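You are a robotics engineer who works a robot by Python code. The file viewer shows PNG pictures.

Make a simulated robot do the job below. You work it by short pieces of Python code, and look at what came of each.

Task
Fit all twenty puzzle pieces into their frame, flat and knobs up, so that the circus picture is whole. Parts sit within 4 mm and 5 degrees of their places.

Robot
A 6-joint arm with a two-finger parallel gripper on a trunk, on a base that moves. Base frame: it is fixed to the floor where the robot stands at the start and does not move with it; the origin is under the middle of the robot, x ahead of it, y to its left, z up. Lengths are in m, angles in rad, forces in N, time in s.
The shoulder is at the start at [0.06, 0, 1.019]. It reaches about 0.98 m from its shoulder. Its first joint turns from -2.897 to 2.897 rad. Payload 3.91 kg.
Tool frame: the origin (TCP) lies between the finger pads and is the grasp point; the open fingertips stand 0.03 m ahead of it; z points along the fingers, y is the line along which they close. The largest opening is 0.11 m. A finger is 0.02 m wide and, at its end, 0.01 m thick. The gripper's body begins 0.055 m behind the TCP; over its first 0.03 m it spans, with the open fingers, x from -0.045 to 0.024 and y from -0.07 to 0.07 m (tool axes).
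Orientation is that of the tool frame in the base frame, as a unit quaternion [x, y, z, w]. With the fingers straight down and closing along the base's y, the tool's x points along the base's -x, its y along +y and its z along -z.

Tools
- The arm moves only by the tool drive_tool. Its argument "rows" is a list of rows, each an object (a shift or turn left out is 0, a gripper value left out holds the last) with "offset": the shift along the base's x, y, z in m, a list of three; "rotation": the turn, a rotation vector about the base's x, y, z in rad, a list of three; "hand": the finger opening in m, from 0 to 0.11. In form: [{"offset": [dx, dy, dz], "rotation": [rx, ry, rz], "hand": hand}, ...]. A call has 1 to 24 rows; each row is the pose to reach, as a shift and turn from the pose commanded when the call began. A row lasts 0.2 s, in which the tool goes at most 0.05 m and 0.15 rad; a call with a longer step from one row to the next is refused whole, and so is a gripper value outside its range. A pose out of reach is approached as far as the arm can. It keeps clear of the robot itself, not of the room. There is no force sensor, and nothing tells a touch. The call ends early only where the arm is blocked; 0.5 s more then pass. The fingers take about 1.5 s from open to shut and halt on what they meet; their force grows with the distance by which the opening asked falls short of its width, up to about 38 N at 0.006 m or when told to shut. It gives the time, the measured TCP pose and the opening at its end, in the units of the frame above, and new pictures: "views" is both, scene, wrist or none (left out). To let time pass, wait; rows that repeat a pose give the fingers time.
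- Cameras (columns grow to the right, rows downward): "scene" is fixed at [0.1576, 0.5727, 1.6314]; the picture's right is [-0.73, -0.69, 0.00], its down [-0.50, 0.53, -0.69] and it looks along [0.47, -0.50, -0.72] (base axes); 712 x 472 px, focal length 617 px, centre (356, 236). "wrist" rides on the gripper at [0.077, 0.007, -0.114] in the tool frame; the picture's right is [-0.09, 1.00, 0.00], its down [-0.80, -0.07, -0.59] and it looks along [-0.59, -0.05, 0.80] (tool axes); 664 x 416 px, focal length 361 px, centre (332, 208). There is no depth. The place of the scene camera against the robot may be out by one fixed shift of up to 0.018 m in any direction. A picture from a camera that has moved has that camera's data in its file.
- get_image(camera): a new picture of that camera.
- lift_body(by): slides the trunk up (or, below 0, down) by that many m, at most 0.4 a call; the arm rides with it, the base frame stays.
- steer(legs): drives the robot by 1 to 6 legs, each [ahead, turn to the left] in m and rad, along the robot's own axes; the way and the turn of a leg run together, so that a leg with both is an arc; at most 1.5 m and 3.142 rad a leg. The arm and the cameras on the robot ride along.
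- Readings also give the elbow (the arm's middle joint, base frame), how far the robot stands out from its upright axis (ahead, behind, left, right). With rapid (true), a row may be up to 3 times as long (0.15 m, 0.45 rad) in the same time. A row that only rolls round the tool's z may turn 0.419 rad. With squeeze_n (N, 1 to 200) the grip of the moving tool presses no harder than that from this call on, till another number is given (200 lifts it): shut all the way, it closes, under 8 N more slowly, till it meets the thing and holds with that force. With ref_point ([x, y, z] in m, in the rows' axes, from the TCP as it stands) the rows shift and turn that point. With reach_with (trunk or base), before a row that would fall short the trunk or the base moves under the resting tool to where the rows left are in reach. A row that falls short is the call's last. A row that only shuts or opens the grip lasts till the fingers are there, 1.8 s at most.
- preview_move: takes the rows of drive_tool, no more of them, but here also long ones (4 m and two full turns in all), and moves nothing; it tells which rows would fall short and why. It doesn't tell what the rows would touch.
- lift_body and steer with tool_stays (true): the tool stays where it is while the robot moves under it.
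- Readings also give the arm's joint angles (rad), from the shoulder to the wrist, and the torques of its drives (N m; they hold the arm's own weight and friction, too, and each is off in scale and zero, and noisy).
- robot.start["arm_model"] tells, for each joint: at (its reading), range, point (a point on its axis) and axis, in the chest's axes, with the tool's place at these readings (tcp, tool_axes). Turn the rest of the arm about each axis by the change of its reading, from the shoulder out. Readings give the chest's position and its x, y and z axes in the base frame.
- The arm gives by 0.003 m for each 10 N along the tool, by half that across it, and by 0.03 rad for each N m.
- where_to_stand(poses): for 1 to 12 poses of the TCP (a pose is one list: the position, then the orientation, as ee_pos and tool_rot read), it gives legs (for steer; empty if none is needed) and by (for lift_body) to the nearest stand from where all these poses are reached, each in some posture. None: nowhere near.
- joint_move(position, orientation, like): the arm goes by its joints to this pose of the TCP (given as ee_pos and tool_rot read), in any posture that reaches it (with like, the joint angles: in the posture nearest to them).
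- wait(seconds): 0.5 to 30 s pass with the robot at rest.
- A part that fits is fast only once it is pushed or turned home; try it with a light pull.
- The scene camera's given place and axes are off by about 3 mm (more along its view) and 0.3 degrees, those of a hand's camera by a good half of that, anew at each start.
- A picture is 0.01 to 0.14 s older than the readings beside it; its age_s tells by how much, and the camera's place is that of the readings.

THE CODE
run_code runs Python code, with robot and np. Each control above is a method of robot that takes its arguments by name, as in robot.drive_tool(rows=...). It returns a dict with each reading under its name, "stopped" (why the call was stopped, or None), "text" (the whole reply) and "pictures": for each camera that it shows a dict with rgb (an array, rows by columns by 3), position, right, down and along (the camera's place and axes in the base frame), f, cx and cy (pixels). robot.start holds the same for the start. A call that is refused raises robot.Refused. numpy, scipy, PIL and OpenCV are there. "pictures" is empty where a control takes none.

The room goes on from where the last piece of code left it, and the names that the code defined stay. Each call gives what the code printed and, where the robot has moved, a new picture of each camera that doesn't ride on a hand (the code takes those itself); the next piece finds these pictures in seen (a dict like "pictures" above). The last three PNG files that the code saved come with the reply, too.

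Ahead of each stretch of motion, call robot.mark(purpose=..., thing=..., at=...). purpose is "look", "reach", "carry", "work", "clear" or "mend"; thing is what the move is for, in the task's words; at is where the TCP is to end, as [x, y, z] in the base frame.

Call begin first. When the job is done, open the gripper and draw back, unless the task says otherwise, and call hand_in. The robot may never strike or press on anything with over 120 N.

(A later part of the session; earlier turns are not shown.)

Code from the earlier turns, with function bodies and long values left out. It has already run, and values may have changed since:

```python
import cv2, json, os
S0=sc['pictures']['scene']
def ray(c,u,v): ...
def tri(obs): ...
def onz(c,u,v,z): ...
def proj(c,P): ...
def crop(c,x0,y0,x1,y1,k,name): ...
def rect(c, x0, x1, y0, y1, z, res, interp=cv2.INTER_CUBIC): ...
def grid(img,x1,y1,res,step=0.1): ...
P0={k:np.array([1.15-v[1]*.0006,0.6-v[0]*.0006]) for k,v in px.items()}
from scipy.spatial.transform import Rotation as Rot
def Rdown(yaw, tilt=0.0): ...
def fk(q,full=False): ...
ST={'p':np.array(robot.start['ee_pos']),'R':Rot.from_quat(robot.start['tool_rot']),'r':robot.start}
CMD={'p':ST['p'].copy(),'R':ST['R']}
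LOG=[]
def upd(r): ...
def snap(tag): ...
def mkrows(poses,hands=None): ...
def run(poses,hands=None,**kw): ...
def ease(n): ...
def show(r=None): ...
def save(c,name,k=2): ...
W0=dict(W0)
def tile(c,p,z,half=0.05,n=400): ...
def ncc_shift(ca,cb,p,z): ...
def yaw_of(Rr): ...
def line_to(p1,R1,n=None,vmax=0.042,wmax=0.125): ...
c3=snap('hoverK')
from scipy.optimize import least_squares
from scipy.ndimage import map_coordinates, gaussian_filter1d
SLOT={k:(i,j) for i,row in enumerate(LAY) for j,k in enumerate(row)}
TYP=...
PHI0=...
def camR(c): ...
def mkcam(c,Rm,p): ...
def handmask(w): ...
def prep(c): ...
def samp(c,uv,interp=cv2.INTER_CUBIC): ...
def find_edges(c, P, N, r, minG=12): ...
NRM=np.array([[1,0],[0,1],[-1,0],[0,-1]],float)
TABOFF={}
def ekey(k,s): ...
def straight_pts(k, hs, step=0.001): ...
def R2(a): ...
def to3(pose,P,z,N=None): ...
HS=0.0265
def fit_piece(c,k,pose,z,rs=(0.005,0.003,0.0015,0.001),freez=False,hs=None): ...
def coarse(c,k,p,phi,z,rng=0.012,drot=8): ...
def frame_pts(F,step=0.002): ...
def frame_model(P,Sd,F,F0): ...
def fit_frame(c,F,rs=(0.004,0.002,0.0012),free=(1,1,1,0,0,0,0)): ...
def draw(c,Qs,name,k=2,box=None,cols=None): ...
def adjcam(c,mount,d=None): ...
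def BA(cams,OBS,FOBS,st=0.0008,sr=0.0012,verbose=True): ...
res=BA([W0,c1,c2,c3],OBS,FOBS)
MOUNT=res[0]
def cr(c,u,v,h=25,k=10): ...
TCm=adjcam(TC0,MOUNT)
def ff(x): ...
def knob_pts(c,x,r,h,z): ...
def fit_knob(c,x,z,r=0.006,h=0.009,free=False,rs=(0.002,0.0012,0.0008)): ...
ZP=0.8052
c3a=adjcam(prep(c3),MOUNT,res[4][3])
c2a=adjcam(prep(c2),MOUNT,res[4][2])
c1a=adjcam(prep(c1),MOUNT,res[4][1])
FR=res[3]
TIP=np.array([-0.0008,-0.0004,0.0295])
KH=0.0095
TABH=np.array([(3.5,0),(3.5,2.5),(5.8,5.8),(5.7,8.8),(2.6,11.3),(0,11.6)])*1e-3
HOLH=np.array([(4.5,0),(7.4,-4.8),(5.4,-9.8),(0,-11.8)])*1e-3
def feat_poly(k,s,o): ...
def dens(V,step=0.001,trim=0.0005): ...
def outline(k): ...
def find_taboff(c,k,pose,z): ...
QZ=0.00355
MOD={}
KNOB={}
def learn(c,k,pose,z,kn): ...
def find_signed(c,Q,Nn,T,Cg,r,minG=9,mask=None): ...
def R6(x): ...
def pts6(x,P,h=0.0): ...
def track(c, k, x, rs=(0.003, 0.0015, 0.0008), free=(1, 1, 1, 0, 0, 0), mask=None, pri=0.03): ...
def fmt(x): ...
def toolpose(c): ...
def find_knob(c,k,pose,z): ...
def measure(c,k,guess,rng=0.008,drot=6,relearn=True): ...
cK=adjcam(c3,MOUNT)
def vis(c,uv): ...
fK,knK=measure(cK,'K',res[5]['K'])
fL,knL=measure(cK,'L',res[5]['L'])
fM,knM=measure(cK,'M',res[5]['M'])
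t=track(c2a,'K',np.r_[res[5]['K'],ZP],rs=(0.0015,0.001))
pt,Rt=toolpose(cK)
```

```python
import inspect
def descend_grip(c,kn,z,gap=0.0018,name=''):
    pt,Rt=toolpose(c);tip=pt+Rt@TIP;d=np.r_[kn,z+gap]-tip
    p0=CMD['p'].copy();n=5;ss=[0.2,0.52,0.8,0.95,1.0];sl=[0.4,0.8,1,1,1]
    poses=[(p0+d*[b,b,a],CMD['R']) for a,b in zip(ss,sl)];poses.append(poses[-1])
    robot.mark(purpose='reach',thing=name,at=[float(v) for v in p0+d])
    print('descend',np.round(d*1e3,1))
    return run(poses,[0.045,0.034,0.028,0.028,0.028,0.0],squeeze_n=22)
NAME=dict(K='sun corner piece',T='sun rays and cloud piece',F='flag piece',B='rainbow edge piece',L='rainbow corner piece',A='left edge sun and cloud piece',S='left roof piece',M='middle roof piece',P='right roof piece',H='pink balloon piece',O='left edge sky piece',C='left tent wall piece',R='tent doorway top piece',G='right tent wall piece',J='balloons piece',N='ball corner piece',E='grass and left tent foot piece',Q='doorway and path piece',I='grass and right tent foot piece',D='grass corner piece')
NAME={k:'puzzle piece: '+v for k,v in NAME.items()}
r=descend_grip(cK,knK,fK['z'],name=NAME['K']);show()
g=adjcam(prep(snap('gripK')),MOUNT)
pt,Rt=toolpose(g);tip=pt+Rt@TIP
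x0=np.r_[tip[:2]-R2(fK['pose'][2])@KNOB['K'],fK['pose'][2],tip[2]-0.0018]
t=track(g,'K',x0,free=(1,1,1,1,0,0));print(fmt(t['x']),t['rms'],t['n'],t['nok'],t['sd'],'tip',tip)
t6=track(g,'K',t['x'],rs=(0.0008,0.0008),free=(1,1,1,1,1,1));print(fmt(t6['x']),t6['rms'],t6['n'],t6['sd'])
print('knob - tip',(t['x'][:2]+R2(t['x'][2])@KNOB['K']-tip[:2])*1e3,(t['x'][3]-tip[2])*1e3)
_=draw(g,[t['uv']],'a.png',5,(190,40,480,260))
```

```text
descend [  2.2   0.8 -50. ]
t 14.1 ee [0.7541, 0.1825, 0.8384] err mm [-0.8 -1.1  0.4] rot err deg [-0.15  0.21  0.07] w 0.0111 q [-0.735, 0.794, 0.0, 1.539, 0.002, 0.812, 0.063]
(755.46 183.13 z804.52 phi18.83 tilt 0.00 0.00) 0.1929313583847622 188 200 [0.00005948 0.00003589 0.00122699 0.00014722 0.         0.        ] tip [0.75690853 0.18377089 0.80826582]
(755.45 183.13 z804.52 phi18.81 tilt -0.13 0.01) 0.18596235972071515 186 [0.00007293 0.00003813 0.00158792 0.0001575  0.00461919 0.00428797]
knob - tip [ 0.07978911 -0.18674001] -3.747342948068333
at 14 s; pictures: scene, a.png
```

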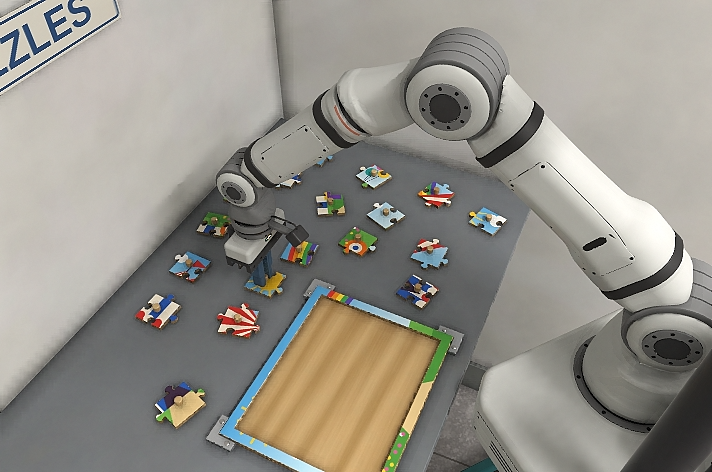

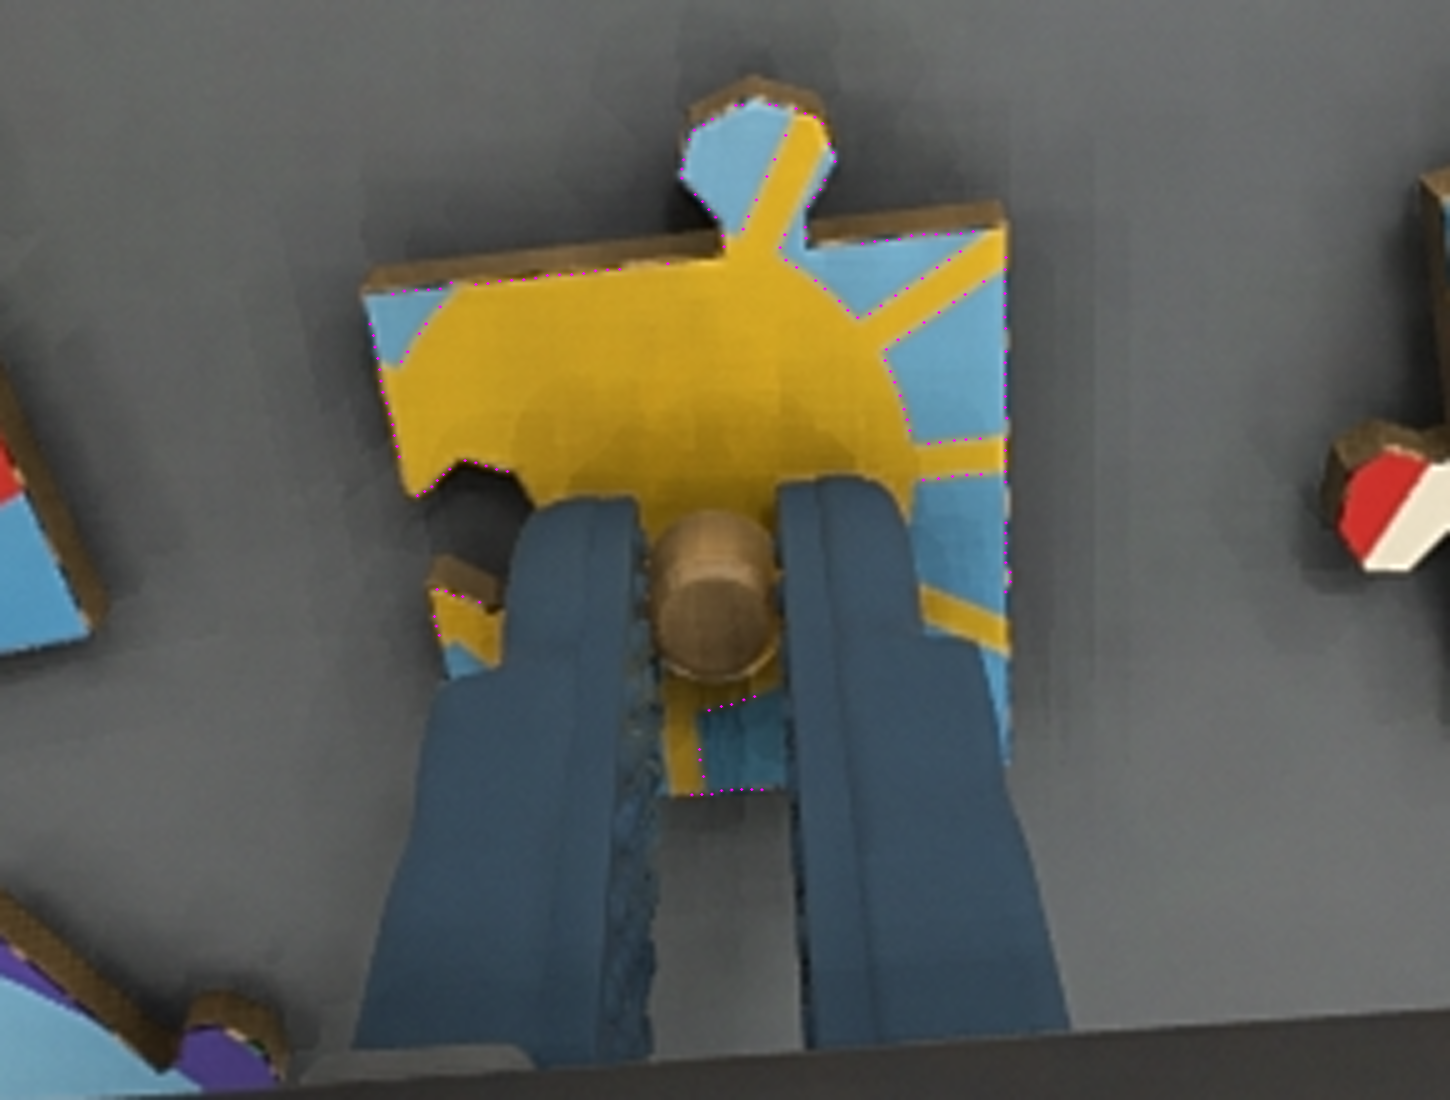

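```python
import re
PITCH=0.05405
def slot_pose(k,F=None):
    F=F or FR;i,j=SLOT[k];return np.r_[F['pose'][:2]+R2(F['pose'][2])@np.array([(1.5-i)*PITCH,(2-j)*PITCH]),F['pose'][2]]
def inhand(c,x):
    pt,Rt=toolpose(c);return Rt.T@(np.array([x[0],x[1],x[3]])-pt),Rt.T@R6(x)
def x_from(c,H):
    pt,Rt=toolpose(c);p=pt+Rt@H[0];Rm=Rt@H[1];zv=Rm[:,2];tl=np.cross([0,0,1],zv);Rz=Rot.from_rotvec(-tl).as_matrix()@Rm
    return np.array([p[0],p[1],np.arctan2(Rz[1,0],Rz[0,0]),p[2],tl[0],tl[1]])
def sst(t): t=np.clip(t,0,1);return t*t*(3-2*t)
def trap(n,ramp):
    v=np.minimum(1,np.minimum(np.arange(n)+0.6,np.arange(n)[::-1]+0.6)/ramp);return np.cumsum(v)/v.sum()
def arc(p1,R1,ztop,dyaw=None,pre=1,post=1,via=None,vmax=0.046):
    # flowing hop: rise, travel and turn, sink
    p0=CMD['p'].copy();R0=CMD['R'];p1=np.array(p1,float)
    if dyaw is None: dyaw=(yaw_of(R1)-yaw_of(R0)+np.pi)%(2*np.pi)-np.pi
    rest=(R0.inv()*Rot.from_euler('z',-dyaw)*R1).as_rotvec()
    for n in range(5,60):
      for ramp in ((3,) if n<24 else (3,2,1.2)):
        s=np.r_[np.zeros(pre),trap(n-pre-post,ramp),np.ones(post)];sr=np.r_[trap(n-post,ramp),np.ones(post)];i=np.arange(1,n+1)
        xy=p0[:2]+s[:,None]*(p1-p0)[:2]
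        if via is not None: xy=xy+(4*s*(1-s))[:,None]*np.array(via)
        up=1-(1-np.clip(i/3.,0,1))**2;dn=np.clip((n-i)/3.,0,1);dn=sst(dn)*0.6+0.4*dn
        z=np.minimum(p0[2]+(ztop-p0[2])*up,p1[2]+(ztop-p1[2])*dn) if ztop>p1[2] else p0[2]+(p1[2]-p0[2])*up
        poses=[(np.r_[xy[q],z[q]],Rot.from_euler('z',dyaw*sr[q])*R0*Rot.from_rotvec(rest*s[q])) for q in range(n)]
        al=[(p0,R0)]+poses
        if max(np.linalg.norm(a[0]-b[0]) for a,b in zip(al,al[1:]))<=vmax and max((a[1]*b[1].inv()).magnitude() for a,b in zip(al,al[1:]))<=0.148: return poses
def runlong(poses,hands=None,**kw):
    hands=hands or [None]*len(poses)
    if len(poses)<=24: return run(poses,hands,**kw)
    h=len(poses)//2;r=run(poses[:h],hands[:h],**kw)
    return r if r['stopped'] else run(poses[h:],hands[h:],**kw)
def okpath(poses):
    t=robot.preview_move(rows=mkrows(poses[-24:] if len(poses)<=24 else poses[1::2]+poses[-1:]))['text']
    if 'every row is in reach' not in t: print(t);return False
    return True
HOV=0.0115   # top of the held piece above the frame's top at the look
def place_pose(k,H,h):
    sp=slot_pose(k);Rt=Rot.from_euler('z',sp[2]).as_matrix()@H[1].T
    return np.r_[sp[:2],FR['z']+h]-Rt@H[0],Rot.from_matrix(Rt)
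H=inhand(g,t['x']);print(H)
p1,R1=place_pose('K',H,HOV);print(p1,yaw_of(R1),(R1*Rdown(yaw_of(R1)).inv()).as_rotvec())
R1=Rdown(yaw_of(R1))
poses=arc(p1,R1,CMD['p'][2]+0.04);print(len(poses))
if okpath(poses):
    robot.mark(purpose='carry',thing=NAME['K'],at=[float(p1[0]),float(p1[1]),float(p1[2]-HOV)])
    r=run(poses);show()
    h=adjcam(prep(snap('overK')),MOUNT);save(h,'a.png')
    t=track(h,'K',x_from(h,H),free=(1,1,1,1,1,1));print(fmt(t['x']),t['rms'],t['n'],'pred',fmt(x_from(h,H)))
```

```text
(array([ 0.0007565 , -0.00056025,  0.03325607]), array([[-0.99987673,  0.01467263,  0.00558923],
       [ 0.01467406,  0.99989231,  0.00021433],
       [-0.00558548,  0.00029632, -0.99998436]]))
[0.5571893  0.36008335 0.85402022] 0.30478942944184506 [-0.00147284  0.00539597  0.0000006 ]
11
t 16.7 ee [0.5575, 0.3631, 0.8521] err mm [ 0.3  3.  -1.9] rot err deg [ 0.1   0.13 -0.1 ] w 0.0106 q [-1.192, 0.653, 0.0, 1.78, 0.002, 0.71, 0.529]
(557.66 361.79 z816.85 phi18.17 tilt -0.13 -0.18) 0.22564596211283144 186 pred (557.47 361.75 z817.27 phi18.22 tilt 0.12 -0.10)
at 17 s; pictures: scene, a.png
```

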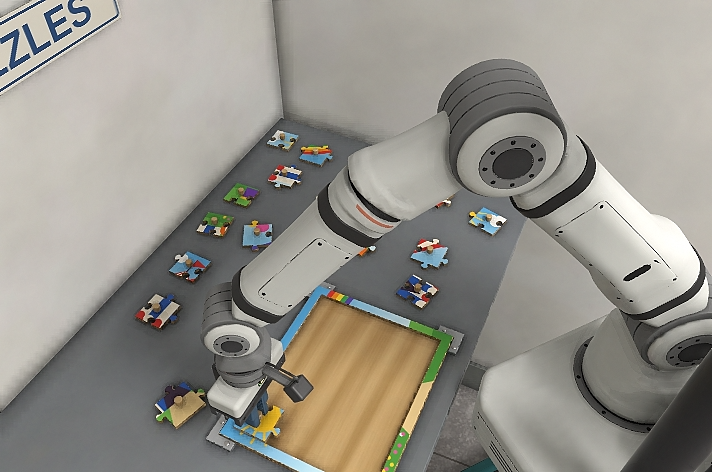

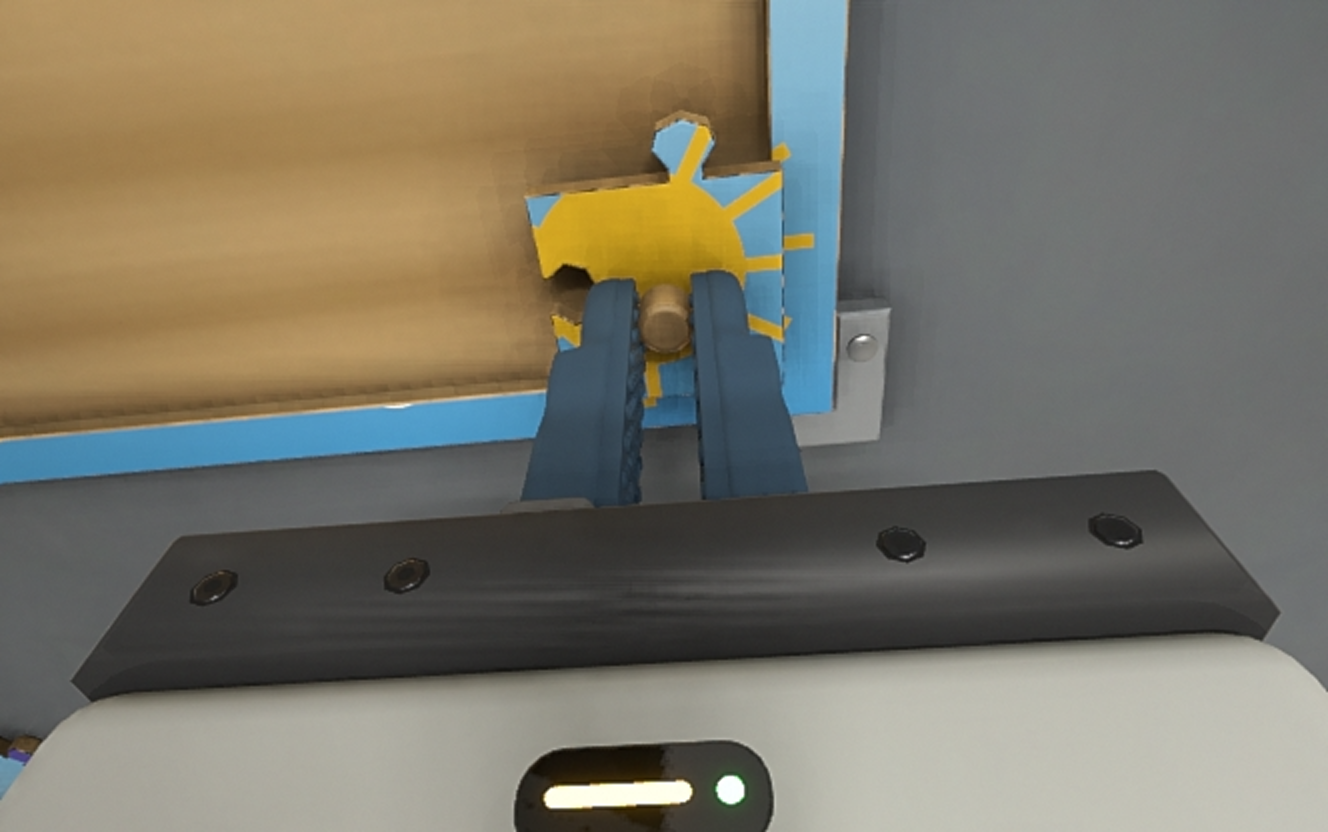

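```python
rr=robot.get_image(camera='wrist');print(rr['text'],rr['taken'])
h2=adjcam(prep(snap('overK2')),MOUNT);print(h['position'],h2['position'],h['age_s'],h2['age_s'])
def heldmask(c,k,x,grow=3):
    m=np.zeros(c['mask'].shape,np.uint8);O=outline(k)
    for hh in np.linspace(0,-0.007,5): cv2.fillPoly(m,[np.round(proj(c,pts6(x,O,hh))).astype(np.int32)],1)
    return cv2.dilate(m,np.ones((2*grow+1,2*grow+1),np.uint8))
for c in (h,h2):
    t=track(c,'K',x_from(c,H),free=(1,1,1,1,0,0));cm=dict(c);cm['mask']=c['mask']|heldmask(c,'K',t['x'])
    F,o=fit_frame(cm,FR,rs=(0.003,0.0015,0.001));print(fmt(t['x']),'frame',np.round((F['pose']-FR['pose'])*1e3,2),o['n'],o['rms'],[round(o['res'][o['sd']==q].mean(),2) for q in range(8) if o['n'][q]])
    sp=slot_pose('K',F);print('piece-slot',np.round((t['x'][:2]-sp[:2])*1e3,2),np.degrees(t['x'][2]-sp[2]))
_=draw(h2,[o['uv'],t['uv']],'a.png',5,(150,0,480,240))
```

```text
taken 
[0.48349485 0.34543478 0.964782  ] [0.48349485 0.34543478 0.964782  ] 0.022 0.022
(557.65 361.80 z816.86 phi18.23 tilt 0.12 -0.10) frame [ 0.56 -0.33 -0.73] [69, 8, 0, 0, 78, 47, 0, 0] 0.1784399219156555 [np.float64(-0.04), np.float64(0.18), np.float64(-0.04), np.float64(0.08)]
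piece-slot [0.54 2.88] -0.029128331961907124
(557.64 361.79 z816.88 phi18.23 tilt 0.12 -0.10) frame [ 0.56 -0.32 -0.74] [69, 8, 0, 0, 78, 47, 0, 0] 0.17435605888493952 [np.float64(-0.05), np.float64(0.16), np.float64(-0.04), np.float64(0.07)]
piece-slot [0.53 2.87] -0.033483384222564964
at 17 s; pictures: a.png
```

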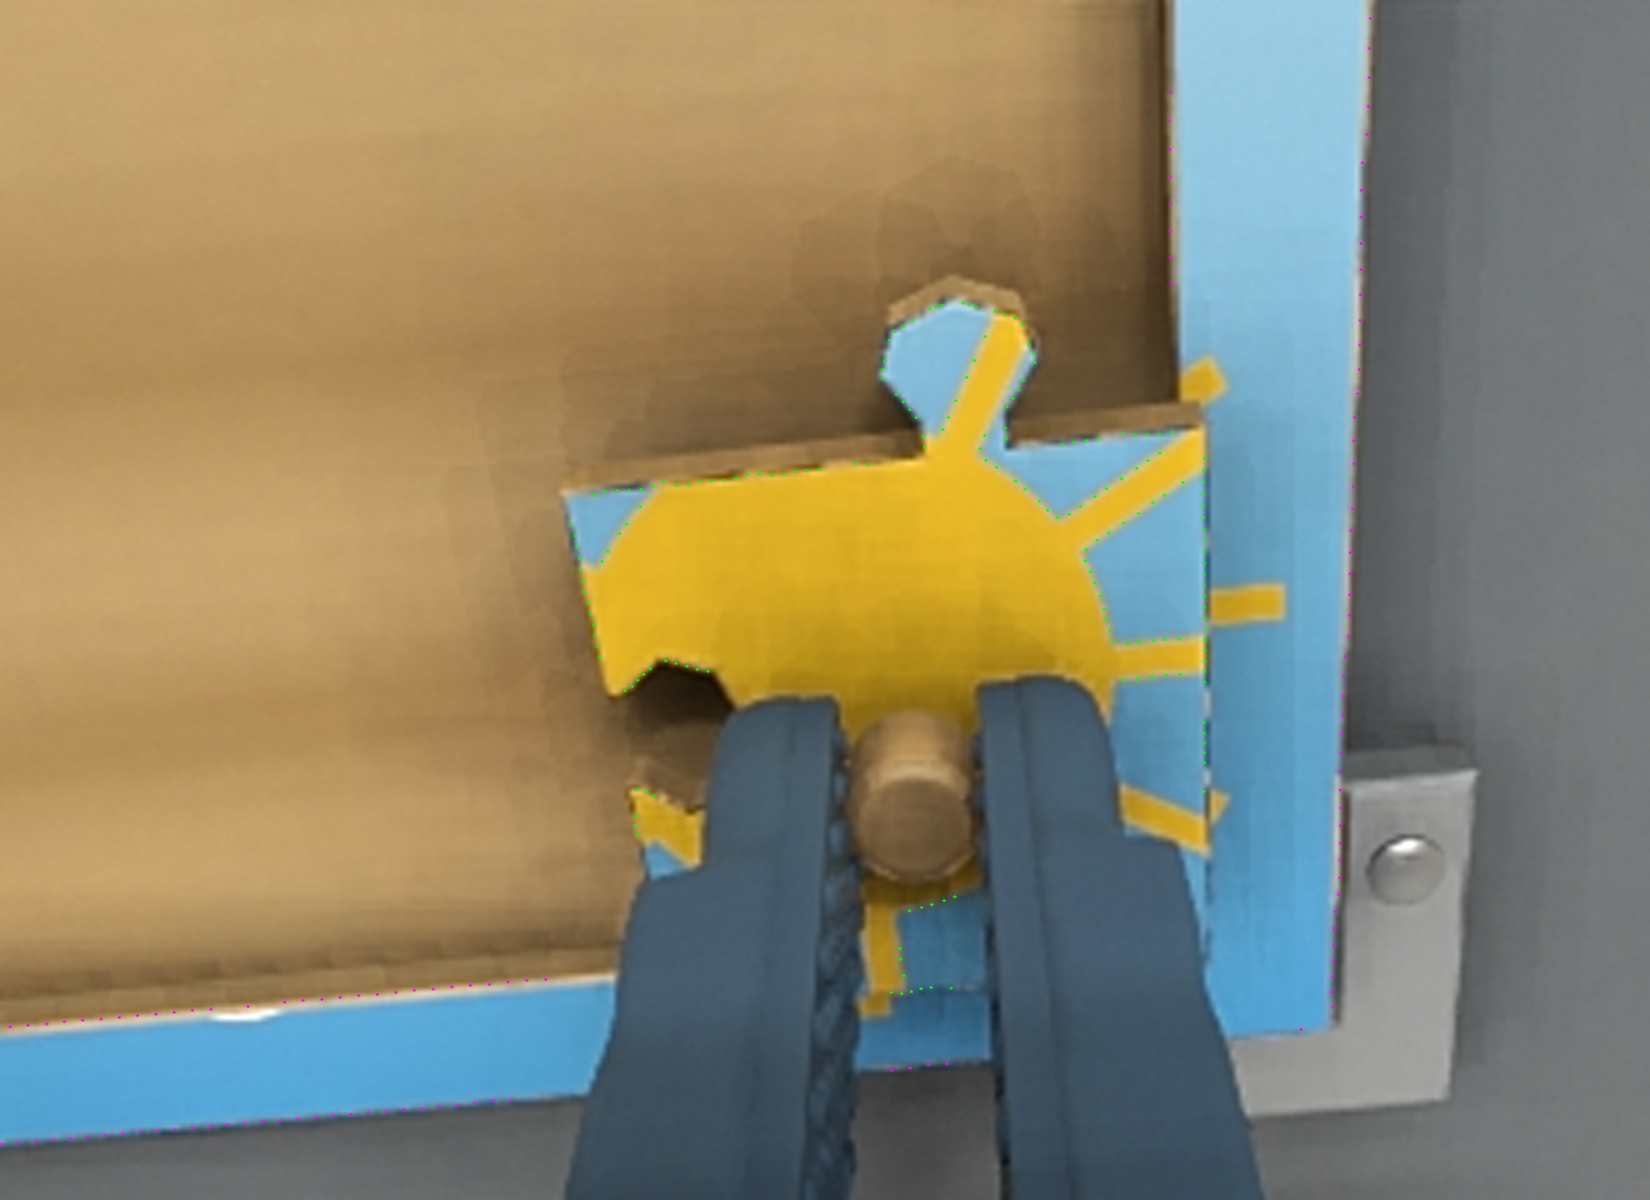

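```python
print(ST['r']['text'])
CH=np.eye(4);CH[:3,:3]=Rot.from_euler('z',-0.3578).as_matrix();CH[:3,3]=[0.1369,-0.0175,1.0179]
for c in LOG[2:]:
    T=CH@fk(np.array(c['joints']));pc,_=toolpose(adjcam(c,MOUNT))
    print(c['tag'],'fk-cmd',np.round((T[:3,3]-c['cmd_p'])*1e3,1),'ee-cmd',np.round((c['ee']-c['cmd_p'])*1e3,1),'cam-cmd',np.round((pc-c['cmd_p'])*1e3,1))
cm=dict(h);cm['mask']=h['mask']|heldmask(h,'K',t['x'])
for dz in (-0.002,-0.001,0,0.001,0.002):
    F,o=fit_frame(cm,dict(FR,z=FR['z']+dz),rs=(0.003,0.0015,0.001));sp=slot_pose('K',F);print(dz,round(o['rms'],3),'piece-slot',np.round((t['x'][:2]-sp[:2])@R2(sp[2])*1e3,2),round(np.degrees(t['x'][2]-sp[2]),2))
F,o=fit_frame(cm,FR,rs=(0.003,0.0015,0.001),free=(1,1,1,1,0,0,0));print(F['z'])
```

```text
time: 16.7
ee_pos: [0.5575, 0.3631, 0.8521]
tool_rot: [-0.151, 0.989, 0.001, -0.001]
width: 0.0106
joint angles: [-1.192, 0.653, 0.0, 1.78, 0.002, 0.71, 0.529]
joint torques: [0.17, -22.86, -0.18, -7.3, 0.06, 0.1, -0.01]
elbow: [0.3743, 0.1617, 1.3136]
joints allow a turn about the tool's z of: [2.443, -3.491]
trunk travel left (down, up): [-0.444, 0.166]
robot x, y, heading: [0.1316, -0.0184, -0.354]
stands out: [0.314, 0.26, 0.563, 0.263]
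chest position: [0.1369, -0.0173, 1.0179]
chest axes: [[0.9367, -0.3503, -0.0001], [0.3503, 0.9367, -0.0002], [0.0001, 0.0002, 1.0]]
aftersteer fk-cmd [ 0.9  0.7 -0.2] ee-cmd [0. 0. 0.] cam-cmd [2.8 0.4 0.3]
hoverK fk-cmd [-0.1  0.7 -2.3] ee-cmd [ 0.2  0.2 -1.6] cam-cmd [-0.1 -1.3 -1.5]
gripK fk-cmd [0.3 0.9 0.3] ee-cmd [-0.8 -1.1  0.4] cam-cmd [ 1.3  0.3 -0.2]
overK fk-cmd [-0.1  3.3 -2.6] ee-cmd [ 0.3  3.  -1.9] cam-cmd [ 1.   2.4 -3.5]
overK2 fk-cmd [-0.1  3.3 -2.6] ee-cmd [ 0.3  3.  -1.9] cam-cmd [ 1.   2.4 -3.5]
-0.002 0.237 piece-slot [0.04 2.18] -0.05
-0.001 0.198 piece-slot [0.72 2.38] -0.04
0 0.178 piece-slot [1.41 2.56] -0.03
0.001 0.186 piece-slot [2.09 2.76] -0.03
0.002 0.209 piece-slot [2.78 2.97] -0.02
0.8093878011614325
at 17 s; pictures: none, as the robot has not moved
```

```python
def errs(c):
    T=CH@fk(np.array(c['joints']));pc,_=toolpose(c)
    print('  fk-cmd',np.round((T[:3,3]-c['cmd_p'])*1e3,1),'ee-cmd',np.round((c['ee']-c['cmd_p'])*1e3,1),'cam-cmd',np.round((pc-c['cmd_p'])*1e3,1))
r=robot.wait(seconds=0.6);upd(r);show()
h=adjcam(prep(snap('overK3')),MOUNT);errs(h)
t=track(h,'K',x_from(h,H),free=(1,1,1,1,0,0));cm=dict(h);cm['mask']=h['mask']|heldmask(h,'K',t['x'])
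F,o=fit_frame(cm,FR,rs=(0.003,0.0015,0.001),free=(1,1,1,1,0,0,0));sp=slot_pose('K',F)
print('piece-slot',np.round((t['x'][:2]-sp[:2])*1e3,2),np.degrees(t['x'][2]-sp[2]),'dz',(t['x'][3]-F['z'])*1e3,F['z'])
```

```text
t 17.3 ee [0.5576, 0.3631, 0.8525] err mm [ 0.4  3.  -1.5] rot err deg [ 0.1   0.13 -0.1 ] w 0.0106 q [-1.192, 0.653, 0.0, 1.78, 0.003, 0.71, 0.529]
  fk-cmd [-0.2  3.4 -2.6] ee-cmd [ 0.4  3.  -1.5] cam-cmd [ 1.1  2.4 -3.1]
piece-slot [0.64 2.95] -0.01594425116443472 dz 7.999126844503324 0.809303802353552
at 17 s; pictures: scene
```

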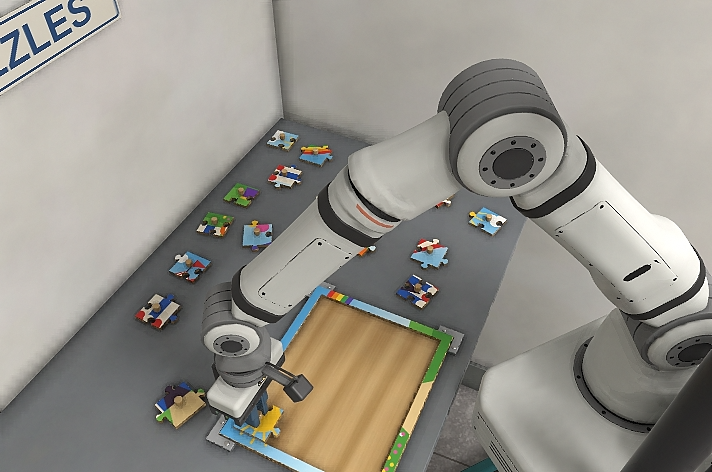

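```python
def ik(p,Rr,q0):
    T=np.eye(4);T[:3,:3]=Rr.as_matrix();T[:3,3]=p;idx=[0,1,3,4,5,6]
    def f(v):
        q=np.array(q0,float);q[idx]=v;E=CH@fk(q);return np.r_[E[:3,3]-p,0.3*Rot.from_matrix(E[:3,:3]@T[:3,:3].T).as_rotvec()]
    s=least_squares(f,np.array(q0)[idx]);q=np.array(q0,float);q[idx]=s.x;return q,np.linalg.norm(s.fun)
def jerr(c): return np.round((np.array(c['joints'])-ik(c['cmd_p'],Rot.from_quat(c['cmd_q']),c['joints'])[0])[[0,1,3,4,5,6]]*1e3,1)
for c in LOG[2:]: print(c['tag'],jerr(c))
def nudge(d,dyaw=0,n=2,about=None):
    p0=CMD['p'].copy();R0=CMD['R'];poses=[]
    for s in ease(n):
        p=p0+np.array(d)*s
        if about is not None: p[:2]+=(R2(dyaw*s)-np.eye(2))@about
        poses.append((p,Rot.from_euler('z',dyaw*s)*R0))
    return run(poses)
d=np.r_[sp[:2]-t['x'][:2],0]
r=nudge(d);show()
h=adjcam(prep(snap('overK4')),MOUNT);errs(h);print(jerr(h))
t=track(h,'K',x_from(h,H),free=(1,1,1,1,0,0));cm=dict(h);cm['mask']=h['mask']|heldmask(h,'K',t['x'])
F,o=fit_frame(cm,FR,rs=(0.003,0.0015,0.001),free=(1,1,1,1,0,0,0));sp=slot_pose('K',F)
print('piece-slot',np.round((t['x'][:2]-sp[:2])*1e3,2),np.degrees(t['x'][2]-sp[2]),'dz',(t['x'][3]-F['z'])*1e3,F['z'])
```

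```text
aftersteer [-0.6  2.4 -2.3  1.5 -0.6  2.1]
hoverK [-0.7  3.1  1.1  1.9 -4.9 -3.4]
gripK [-0.8  2.  -5.4  1.9  6.7 -3.2]
overK [-3.8  9.2 -8.9  1.8  1.   3.7]
overK2 [-3.8  9.2 -8.9  1.8  1.   3.7]
overK3 [-3.8  9.2 -8.9  2.8  1.   3.7]
t 18.0 ee [0.5574, 0.3572, 0.8536] err mm [ 0.8  0.1 -0.4] rot err deg [ 0.1   0.13 -0.1 ] w 0.0106 q [-1.185, 0.644, 0.0, 1.792, 0.003, 0.703, 0.522]
  fk-cmd [ 1.5  1.8 -1. ] ee-cmd [ 0.8  0.1 -0.4] cam-cmd [ 0.1  0.  -1.9]
[ 0.4  4.9 -6.3  2.8 -1.2 -0.5]
piece-slot [ 0.65 -1.78] 0.028384677659884755 dz 8.976388933856438 0.8097203756839508
at 18 s; pictures: scene
```

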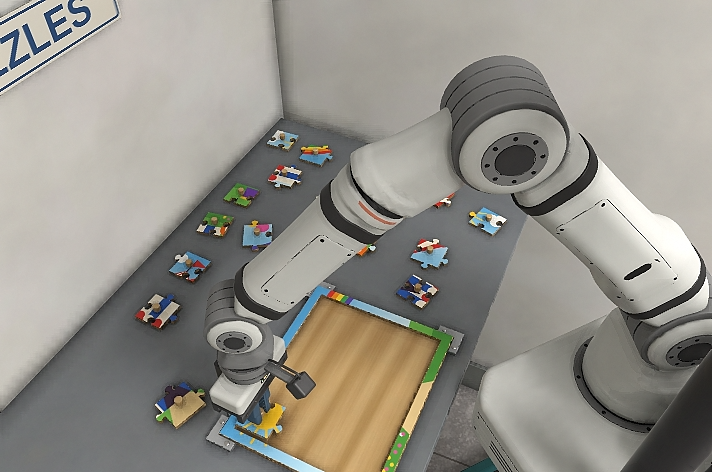

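```python
def glide(d,prof,dyaw=0,lat=None,hands=None,about=None):
    p0=CMD['p'].copy();R0=CMD['R'];poses=[];lat=lat or prof
    for s,l in zip(prof,lat):
        p=p0+np.array(d)*[l,l,s]
        if about is not None: p[:2]-=(R2(dyaw*l)-np.eye(2))@about
        poses.append((p,Rot.from_euler('z',dyaw*l)*R0))
    return run(poses,hands)
def lookK():
    global h,t,F,sp
    h=adjcam(prep(snap('K')),MOUNT);errs(h);print(jerr(h))
    t=track(h,'K',x_from(h,H),free=(1,1,1,1,0,0));cm=dict(h);cm['mask']=h['mask']|heldmask(h,'K',t['x'])
    F,o=fit_frame(cm,FR,rs=(0.003,0.0015,0.001),free=(1,1,1,1,0,0,0));sp=slot_pose('K',F)
    print('piece-slot',np.round((t['x'][:2]-sp[:2])*1e3,2),np.degrees(t['x'][2]-sp[2]),'dz',(t['x'][3]-F['z'])*1e3,F['z'],'slip',np.round((inhand(h,t['x'])[0]-H[0])*1e3,2))
    print(ST['r']['joint torques'])
r=glide([-0.0006,0.0006,-0.008],[0.25,0.55,0.8,0.94,1.0]);show();lookK()
_=draw(h,[],'a.png',5,(190,0,480,240))
```

```text
t 19.4 ee [0.5559, 0.3557, 0.8463] err mm [-0.1 -2.   0.3] rot err deg [ 0.1   0.13 -0.1 ] w 0.0106 q [-1.185, 0.654, 0.0, 1.798, 0.003, 0.689, 0.522]
  fk-cmd [1.  0.1 0.1] ee-cmd [-0.1 -2.   0.3] cam-cmd [ 0.8 -0.5 -0.8]
[ 1.9  0.9 -2.1  2.8  0.6 -2.1]
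piece-slot [-0.04 -2.48] -0.01784116166380509 dz 2.2507571506412694 0.8095506880472229 slip [-0.08  0.03  0.18]
[-0.19, -23.03, -0.49, -6.62, -0.08, 0.15, 0.03]
at 19 s; pictures: scene, a.png
```

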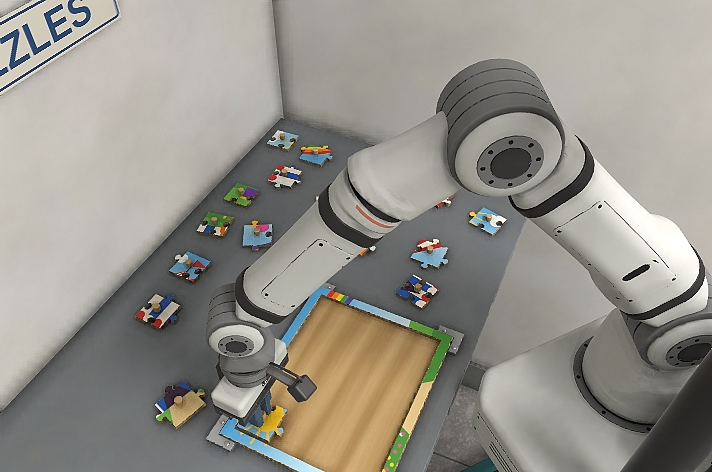

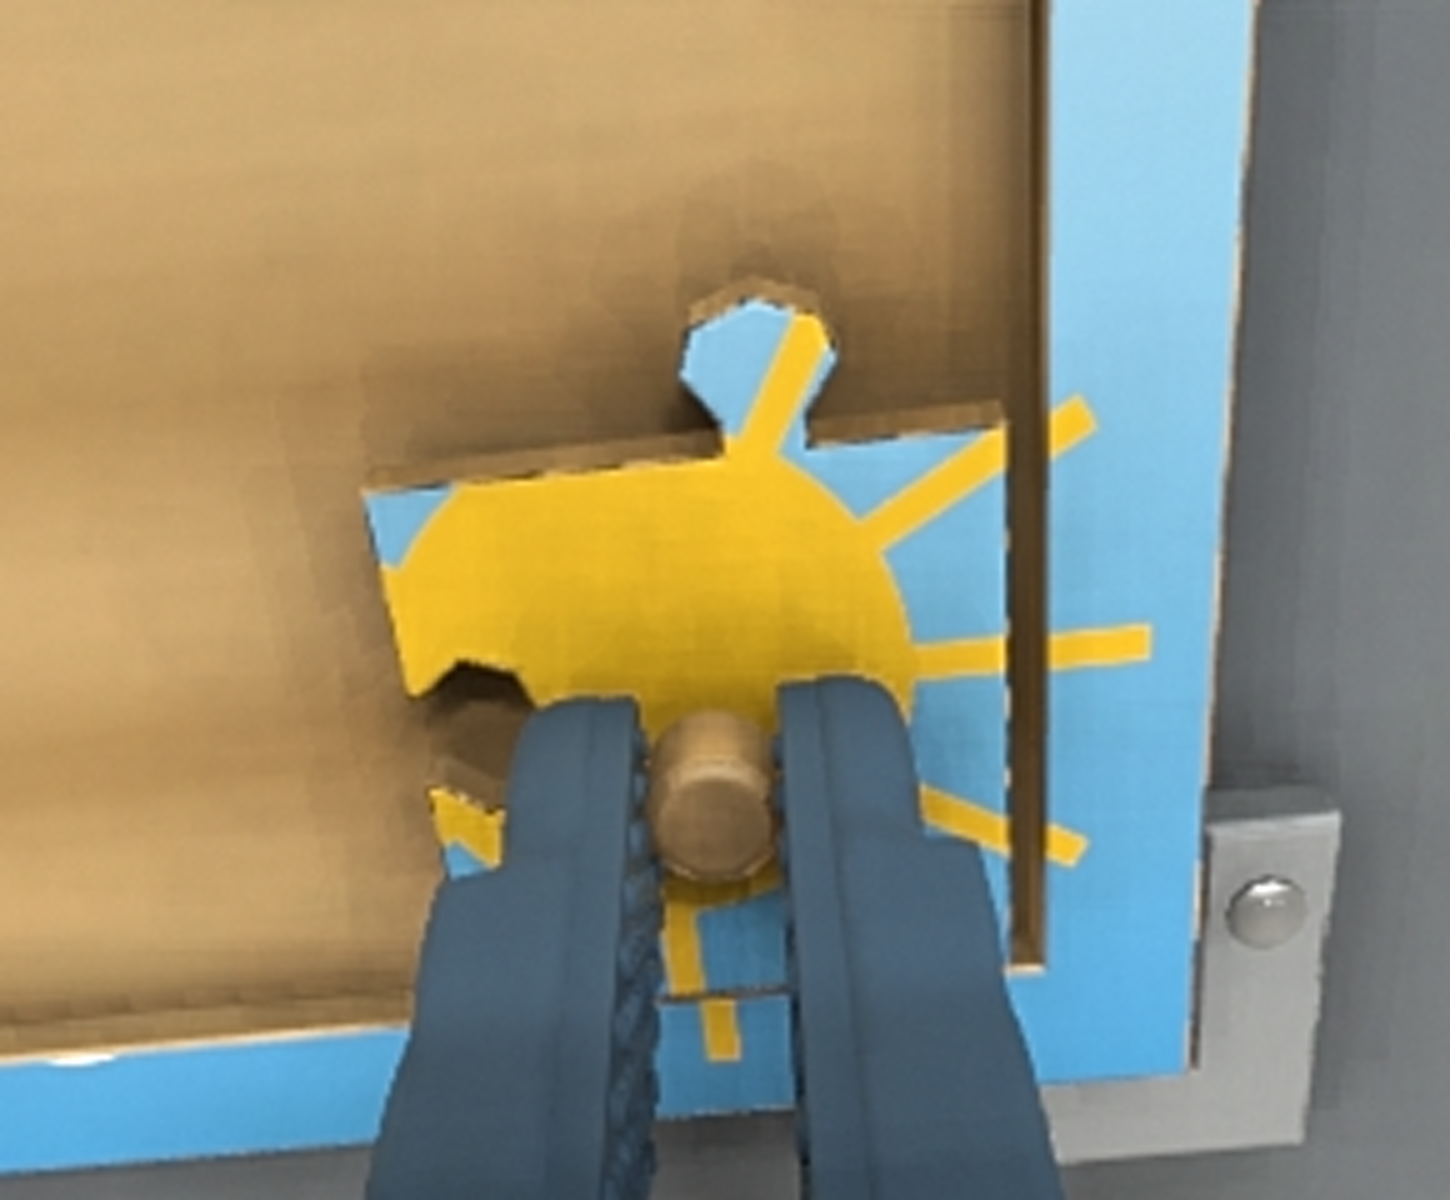

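```python
r=glide([0.0000,0.0026,-0.0025],[0.3,0.7,1.0],lat=[0.5,0.9,1.0]);show();lookK()
_=draw(h,[],'a.png',5,(190,0,480,240))
```

```text
t 20.1 ee [0.5573, 0.3597, 0.8452] err mm [ 1.3 -0.6  1.7] rot err deg [ 0.1   0.13 -0.1 ] w 0.0106 q [-1.189, 0.66, 0.0, 1.792, 0.003, 0.691, 0.525]
  fk-cmd [ 0.3 -0.1  0.9] ee-cmd [ 1.3 -0.6  1.7] cam-cmd [ 1.6 -0.7  1.1]
[ 1.2 -0.9 -1.7  2.8  4.  -2.3]
piece-slot [ 0.31 -0.3 ] 0.05294630362208057 dz 0.7080996310380172 0.8105214069254932 slip [-0.06  0.05  0.12]
[-0.46, -22.46, -0.82, -7.0, -0.06, 0.15, 0.06]
at 20 s; pictures: scene, a.png
```

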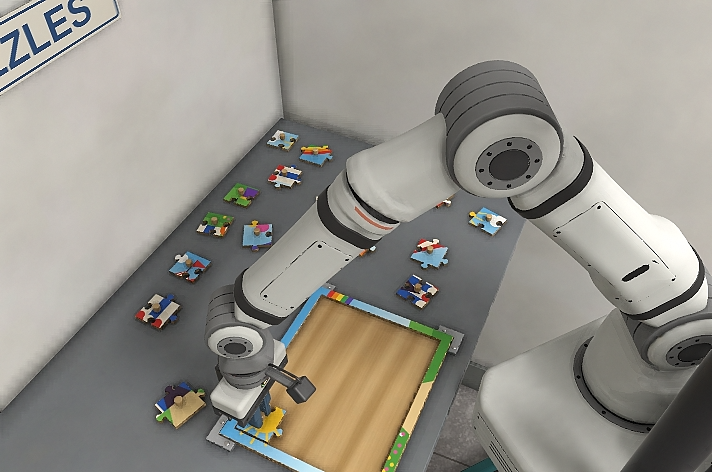

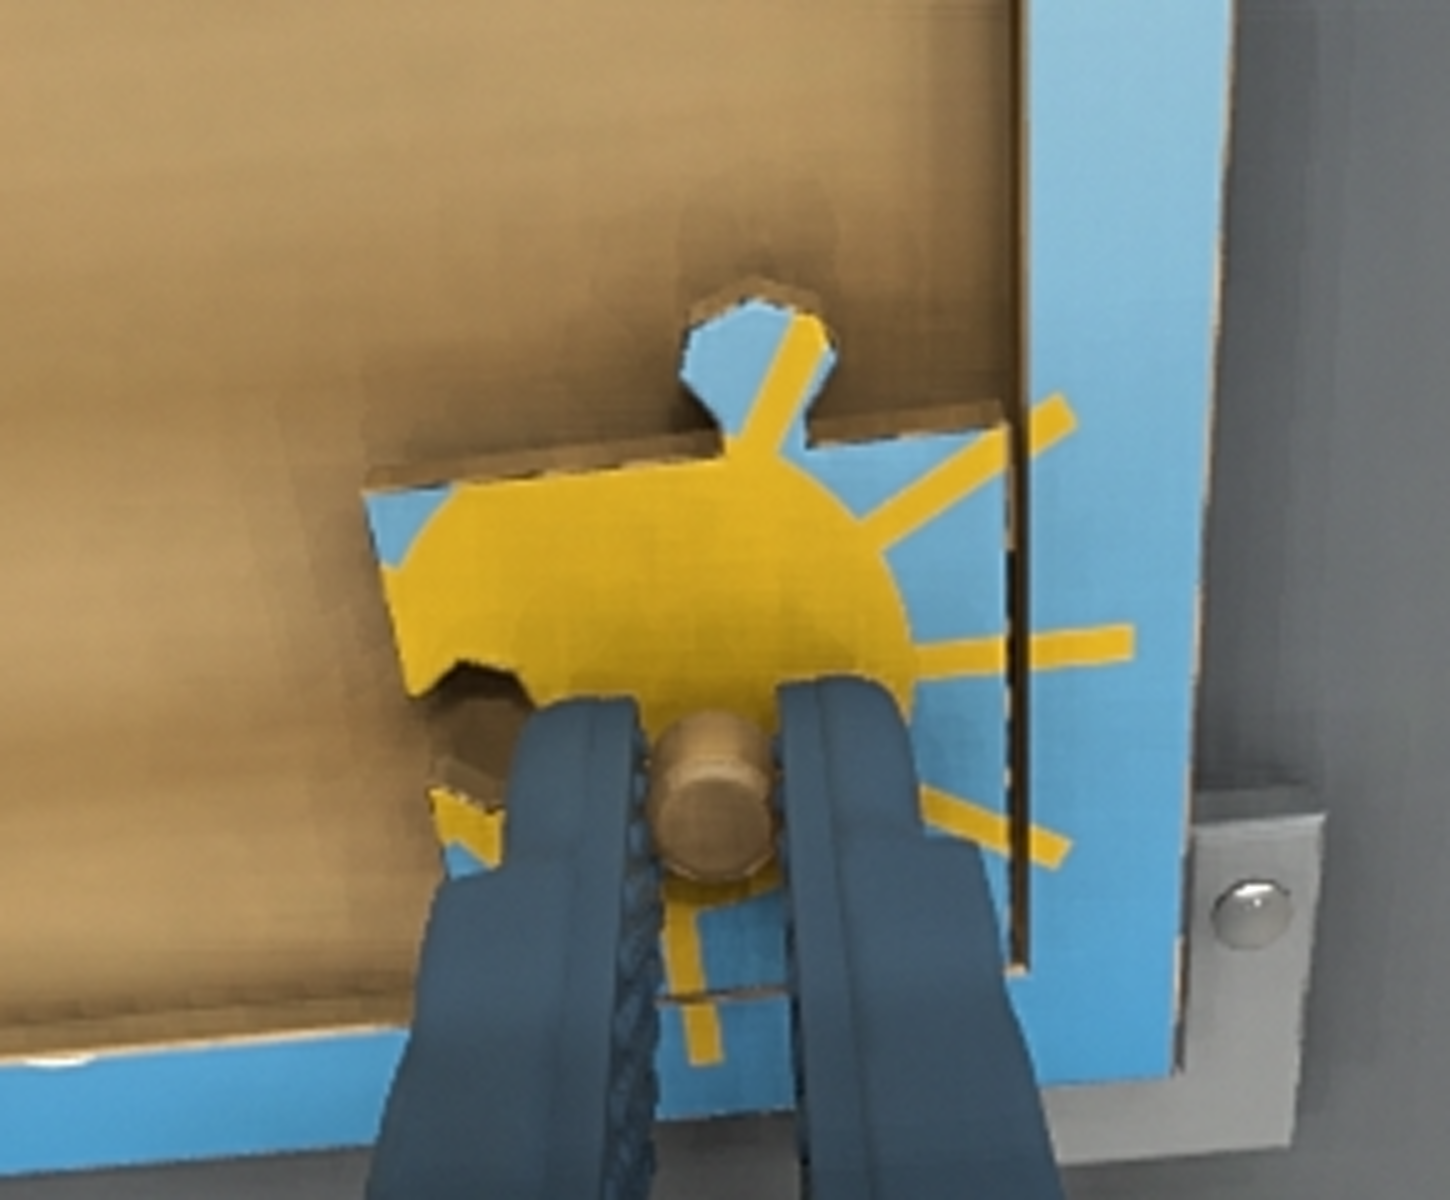

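```python
ZT=ZP-0.007
print('back edge',[np.round(onz(c,u,v,ZT),3) for c,u,v in [(c3a,662,319.5),(c3a,626,321.5),(c3a,2,357),(c3a,28,356),(c2a,662,249),(c2a,612,262)]])
W0a=adjcam(prep(W0),MOUNT,res[4][0])
print('right edge',[np.round(onz(c,u,v,ZT),3) for c,u,v in [(W0a,264.5,161),(W0a,319,251),(c2a,0,125),(c2a,148,262)]])
# correct the scene camera from the pieces that both cameras saw
Sc=prep(dict(S0));SOB=[]
for k in P0:
    p=coarse(Sc,k,P0[k]+[-0.003,0.003],np.radians(PHI0[k]),ZP-0.003,0.01,8);f=fit_piece(Sc,k,p,ZP-0.003,rs=(0.003,0.002,0.002));SOB.append((k,f))
def fs(x):
    c=adjcam(Sc,np.zeros(6),x*1e-3);o=[((proj(c,to3(res[5][k],f['P'],ZP))-f['uv'])*f['Np']).sum(1) for k,f in SOB if k in res[5]]
    return np.r_[np.concatenate(o),x[:3]/10,x[3:]/5]
s=least_squares(fs,np.zeros(6),loss='soft_l1');print(np.round(s.x,1),np.sqrt(np.mean(s.fun**2)));SADJ=s.x*1e-3
Sa=adjcam(Sc,np.zeros(6),SADJ);POSE={}
for k,f in SOB:
    uv=proj(Sc,np.r_[f['pose'][:2],ZP-0.003]);p=onz(Sa,uv[0],uv[1],ZP);POSE[k]=np.r_[p[:2],f['pose'][2]]
    if k in res[5]: print(k,np.round((POSE[k]-res[5][k])*[1e3,1e3,57.3],1),end='; ');POSE[k]=res[5][k]
print();print('scene back edge',[np.round(onz(Sa,u,v,ZT),3) for u,v in [(281,117.5),(230,171),(0,413)]],'right',np.round(onz(Sa,536.7,192.3,ZT),3))
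print({k:np.round(v*[1,1,57.3],3).tolist() for k,v in POSE.items()})
```

```text
back edge [array([0.883, 0.52 , 0.798]), array([0.893, 0.49 , 0.798]), array([ 1.081, -0.085,  0.798]), array([ 1.074, -0.059,  0.798]), array([0.913, 0.435, 0.798]), array([0.93 , 0.375, 0.798])]
right edge [array([ 0.54 , -0.355,  0.798]), array([ 0.691, -0.307,  0.798]), array([ 0.62 , -0.343,  0.798]), array([ 0.839, -0.276,  0.798])]
[ 3.4  2.8 10.6 -5.6 -1.3  2.5] 0.216395926436853
G [ 0.2 -0.3 -0.3]; J [0.5 0.1 0.2]; K [0.1 0.1 0.1]; L [-0.8  0.2  0.4]; M [ 0.2 -0.3 -0. ]; N [-0.2  0.3  0.2]; O [ 0.1 -0.1  0.1]; P [ 0.1 -0.1  0. ]; R [-0.2  0.  -0.4]; S [-0.1 -0.1  0. ]; T [-0.2 -0.1 -0.1]; 
scene back edge [array([ 1.107, -0.168,  0.798]), array([1.041, 0.034, 0.798]), array([0.848, 0.617, 0.798])] right [ 0.538 -0.356  0.798]
{'A': [1.036, -0.109, 200.34], 'B': [0.946, -0.124, 109.368], 'C': [0.942, -0.031, 21.647], 'D': [0.961, 0.068, 109.248], 'E': [0.931, 0.156, 117.365], 'F': [0.878, 0.253, -74.136], 'G': [0.836, 0.35, 106.194], 'H': [0.852, 0.118, 137.375], 'I': [0.812, -0.035, 50.441], 'J': [0.808, -0.159, -93.24], 'K': [0.755, 0.183, 18.99], 'L': [0.763, 0.092, 24.063], 'M': [0.72, 0.27, 211.99], 'N': [0.704, -0.002, 188.369], 'O': [0.712, -0.089, -3.549], 'P': [0.68, -0.205, -0.376], 'Q': [0.665, 0.425, 0.787], 'R': [0.547, 0.014, 185.612], 'S': [0.588, -0.07, 107.649], 'T': [0.56, -0.214, -85.852]}
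at 20 s; pictures: none, as the robot has not moved
```

```python
SH=np.array([0.193,-0.0385,1.018]);WN=np.array([0.951,0.3096]);WV=np.array([-0.3096,0.951])
HANDP=np.array([[x,y,z] for x in(-0.045,0.024) for y in(-0.07,0.07) for z in(-0.055,-0.09)]+[[x,y,z] for x in(0.05,0.12) for y in(-0.025,0.04) for z in(-0.095,-0.15)]+[[x,y,0.03] for x in(-0.01,0.01) for y in(-0.042,0.042)])
def wallclear(p,Rr):
    P=p+Rr.apply(HANDP);wc=p+Rr.apply([0,0,-0.205])
    return min((1.001-P[:,:2]@WN).min(),(P[:,:2]@WV+0.505).min(),1.001-wc[:2]@WN-0.06,wc[:2]@WV+0.505-0.06)
TILT=dict(A=23,D=10,E=9,B=5)
def tcp_for(tip,Rr): return np.array(tip)-Rr.apply([0,0,0.0295])
def reach(p,Rr): return np.linalg.norm(p+Rr.apply([0,0,-0.205])-SH)
def az(p): return np.arctan2(p[1]-SH[1],p[0]-SH[0])
M12=handmask(0.011)
def visib(k,psi,placed,tilt=0):
    sp=slot_pose(k);Rr=Rdown(psi,tilt);p=tcp_for(np.r_[sp[:2],FR['z']+0.012],Rr);Rm=Rr.as_matrix()
    c=mkcam(TCm,Rm@camR(TCm),p+Rm@TCm['position']);c['mask']=M12;c['mask']=M12|heldmask(c,k,np.r_[sp,FR['z']+0.009,0,0])
    P,N,_=frame_pts(FR,0.002);Q=to3(FR['pose'],P,FR['z']);Ns=N
    for q in placed:
        P,N,_=straight_pts(q,HS);Q=np.vstack([Q,to3(slot_pose(q),P,FR['z'])]);Ns=np.vstack([Ns,N])
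    v=vis(c,proj(c,Q))&((Q-c['position'])@c['along']>0.05);w=np.exp(-(np.linalg.norm(Q[:,:2]-sp[:2],axis=1)/0.11)**2)
    return min((v*w*np.abs(Ns[:,0])).sum(),(v*w*np.abs(Ns[:,1])).sum())
def plan(order,placed,psi0):
    best={psi0:(0,[])};placed=list(placed)
    for k in order:
        new={};d0=(FR['pose'][2]-POSE[k][2]+np.pi)%(2*np.pi)-np.pi;tl=np.radians(TILT.get(k,0))
        for a in np.radians(np.arange(-170,200,5)):
            Rr=Rdown(a,tl);p=tcp_for(np.r_[POSE[k][:2],ZP+0.002],Rr);cl=wallclear(p,Rr)
            if abs(a-az(p))>2.6 or cl<(0.012 if k=='A' else 0.022) or reach(p+[0,0,0.04],Rr)>0.763: continue
            for d in ([d0] if abs(d0)<2.75 else [d0,d0-np.sign(d0)*2*np.pi]):
                b=a+d
                if abs(b-az(slot_pose(k)))>2.6: continue
                vv=visib(k,b,placed,tl);cst=max(0,1-vv/90)*3+0.3*abs(d)+max(0,0.04-cl)*15+0.15*(a-az(p))**2+0.1*(b-az(slot_pose(k)))**2
                pv=min(best,key=lambda q:best[q][0]+0.5*(q-a)**2+0.3*abs(q-a))
                new[b]=(best[pv][0]+0.5*(pv-a)**2+0.3*abs(pv-a)+cst,best[pv][1]+[(k,a,b,vv,cl,reach(p,Rr))])
        best=new;placed.append(k)
    return min(best.values(),key=lambda v:v[0])
for order in ['TFBLASMPHOCRGJNEQID','ATSFMBLPHOCRGJNEQID']:
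    cost,pl=plan(order,'K',0.305);print(order,cost)
    for k,a,b,vv,cl,rc in pl: print('  ',k,round(np.degrees(a)),round(np.degrees(b)),'vis',int(vv),'clear %.3f reach %.3f'%(cl,rc))
```

```text
TFBLASMPHOCRGJNEQID 33.306621526169124
   T -55 49 vis 80 clear 0.065 reach 0.407
   F 5 97 vis 0 clear 0.027 reach 0.745
   B 20 -71 vis 16 clear 0.023 reach 0.740
   L -25 -31 vis 79 clear 0.166 reach 0.585
   A -5 173 vis 76 clear 0.012 reach 0.755
   S 95 6 vis 110 clear 0.134 reach 0.397
   M -45 121 vis 92 clear 0.150 reach 0.611
   P 45 64 vis 133 clear 0.023 reach 0.515
   H 65 -54 vis 158 clear 0.073 reach 0.677
   O -55 -33 vis 101 clear 0.137 reach 0.522
   C -35 -38 vis 145 clear 0.032 reach 0.749
   R -60 133 vis 182 clear 0.289 reach 0.359
   G 110 22 vis 121 clear 0.027 reach 0.751
   J 20 132 vis 155 clear 0.033 reach 0.627
   N 145 -25 vis 113 clear 0.166 reach 0.513
   E 20 -79 vis 214 clear 0.033 reach 0.727
   Q -20 -2 vis 173 clear 0.158 reach 0.662
   I 25 -7 vis 161 clear 0.148 reach 0.619
   D 15 -76 vis 172 clear 0.033 reach 0.735
ATSFMBLPHOCRGJNEQID 33.57847937649299
   A -5 173 vis 55 clear 0.012 reach 0.755
   T 65 169 vis 61 clear 0.024 reach 0.407
   S 95 6 vis 89 clear 0.134 reach 0.397
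   F 0 92 vis 44 clear 0.023 reach 0.745
   M 155 -39 vis 92 clear 0.128 reach 0.611
   B 20 -71 vis 42 clear 0.023 reach 0.740
   L 15 9 vis 92 clear 0.187 reach 0.585
   P 20 39 vis 144 clear 0.029 reach 0.515
   H 55 -64 vis 155 clear 0.077 reach 0.677
   O -55 -33 vis 101 clear 0.137 reach 0.522
   C -35 -38 vis 145 clear 0.032 reach 0.749
   R -60 133 vis 182 clear 0.289 reach 0.359
   G 110 22 vis 121 clear 0.027 reach 0.751
   J 20 132 vis 155 clear 0.033 reach 0.627
   N 145 -25 vis 113 clear 0.166 reach 0.513
   E 20 -79 vis 214 clear 0.033 reach 0.727
   Q -20 -2 vis 173 clear 0.158 reach 0.662
   I 25 -7 vis 161 clear 0.148 reach 0.619
   D 15 -76 vis 172 clear 0.033 reach 0.735
at 20 s; pictures: none, as the robot has not moved
```

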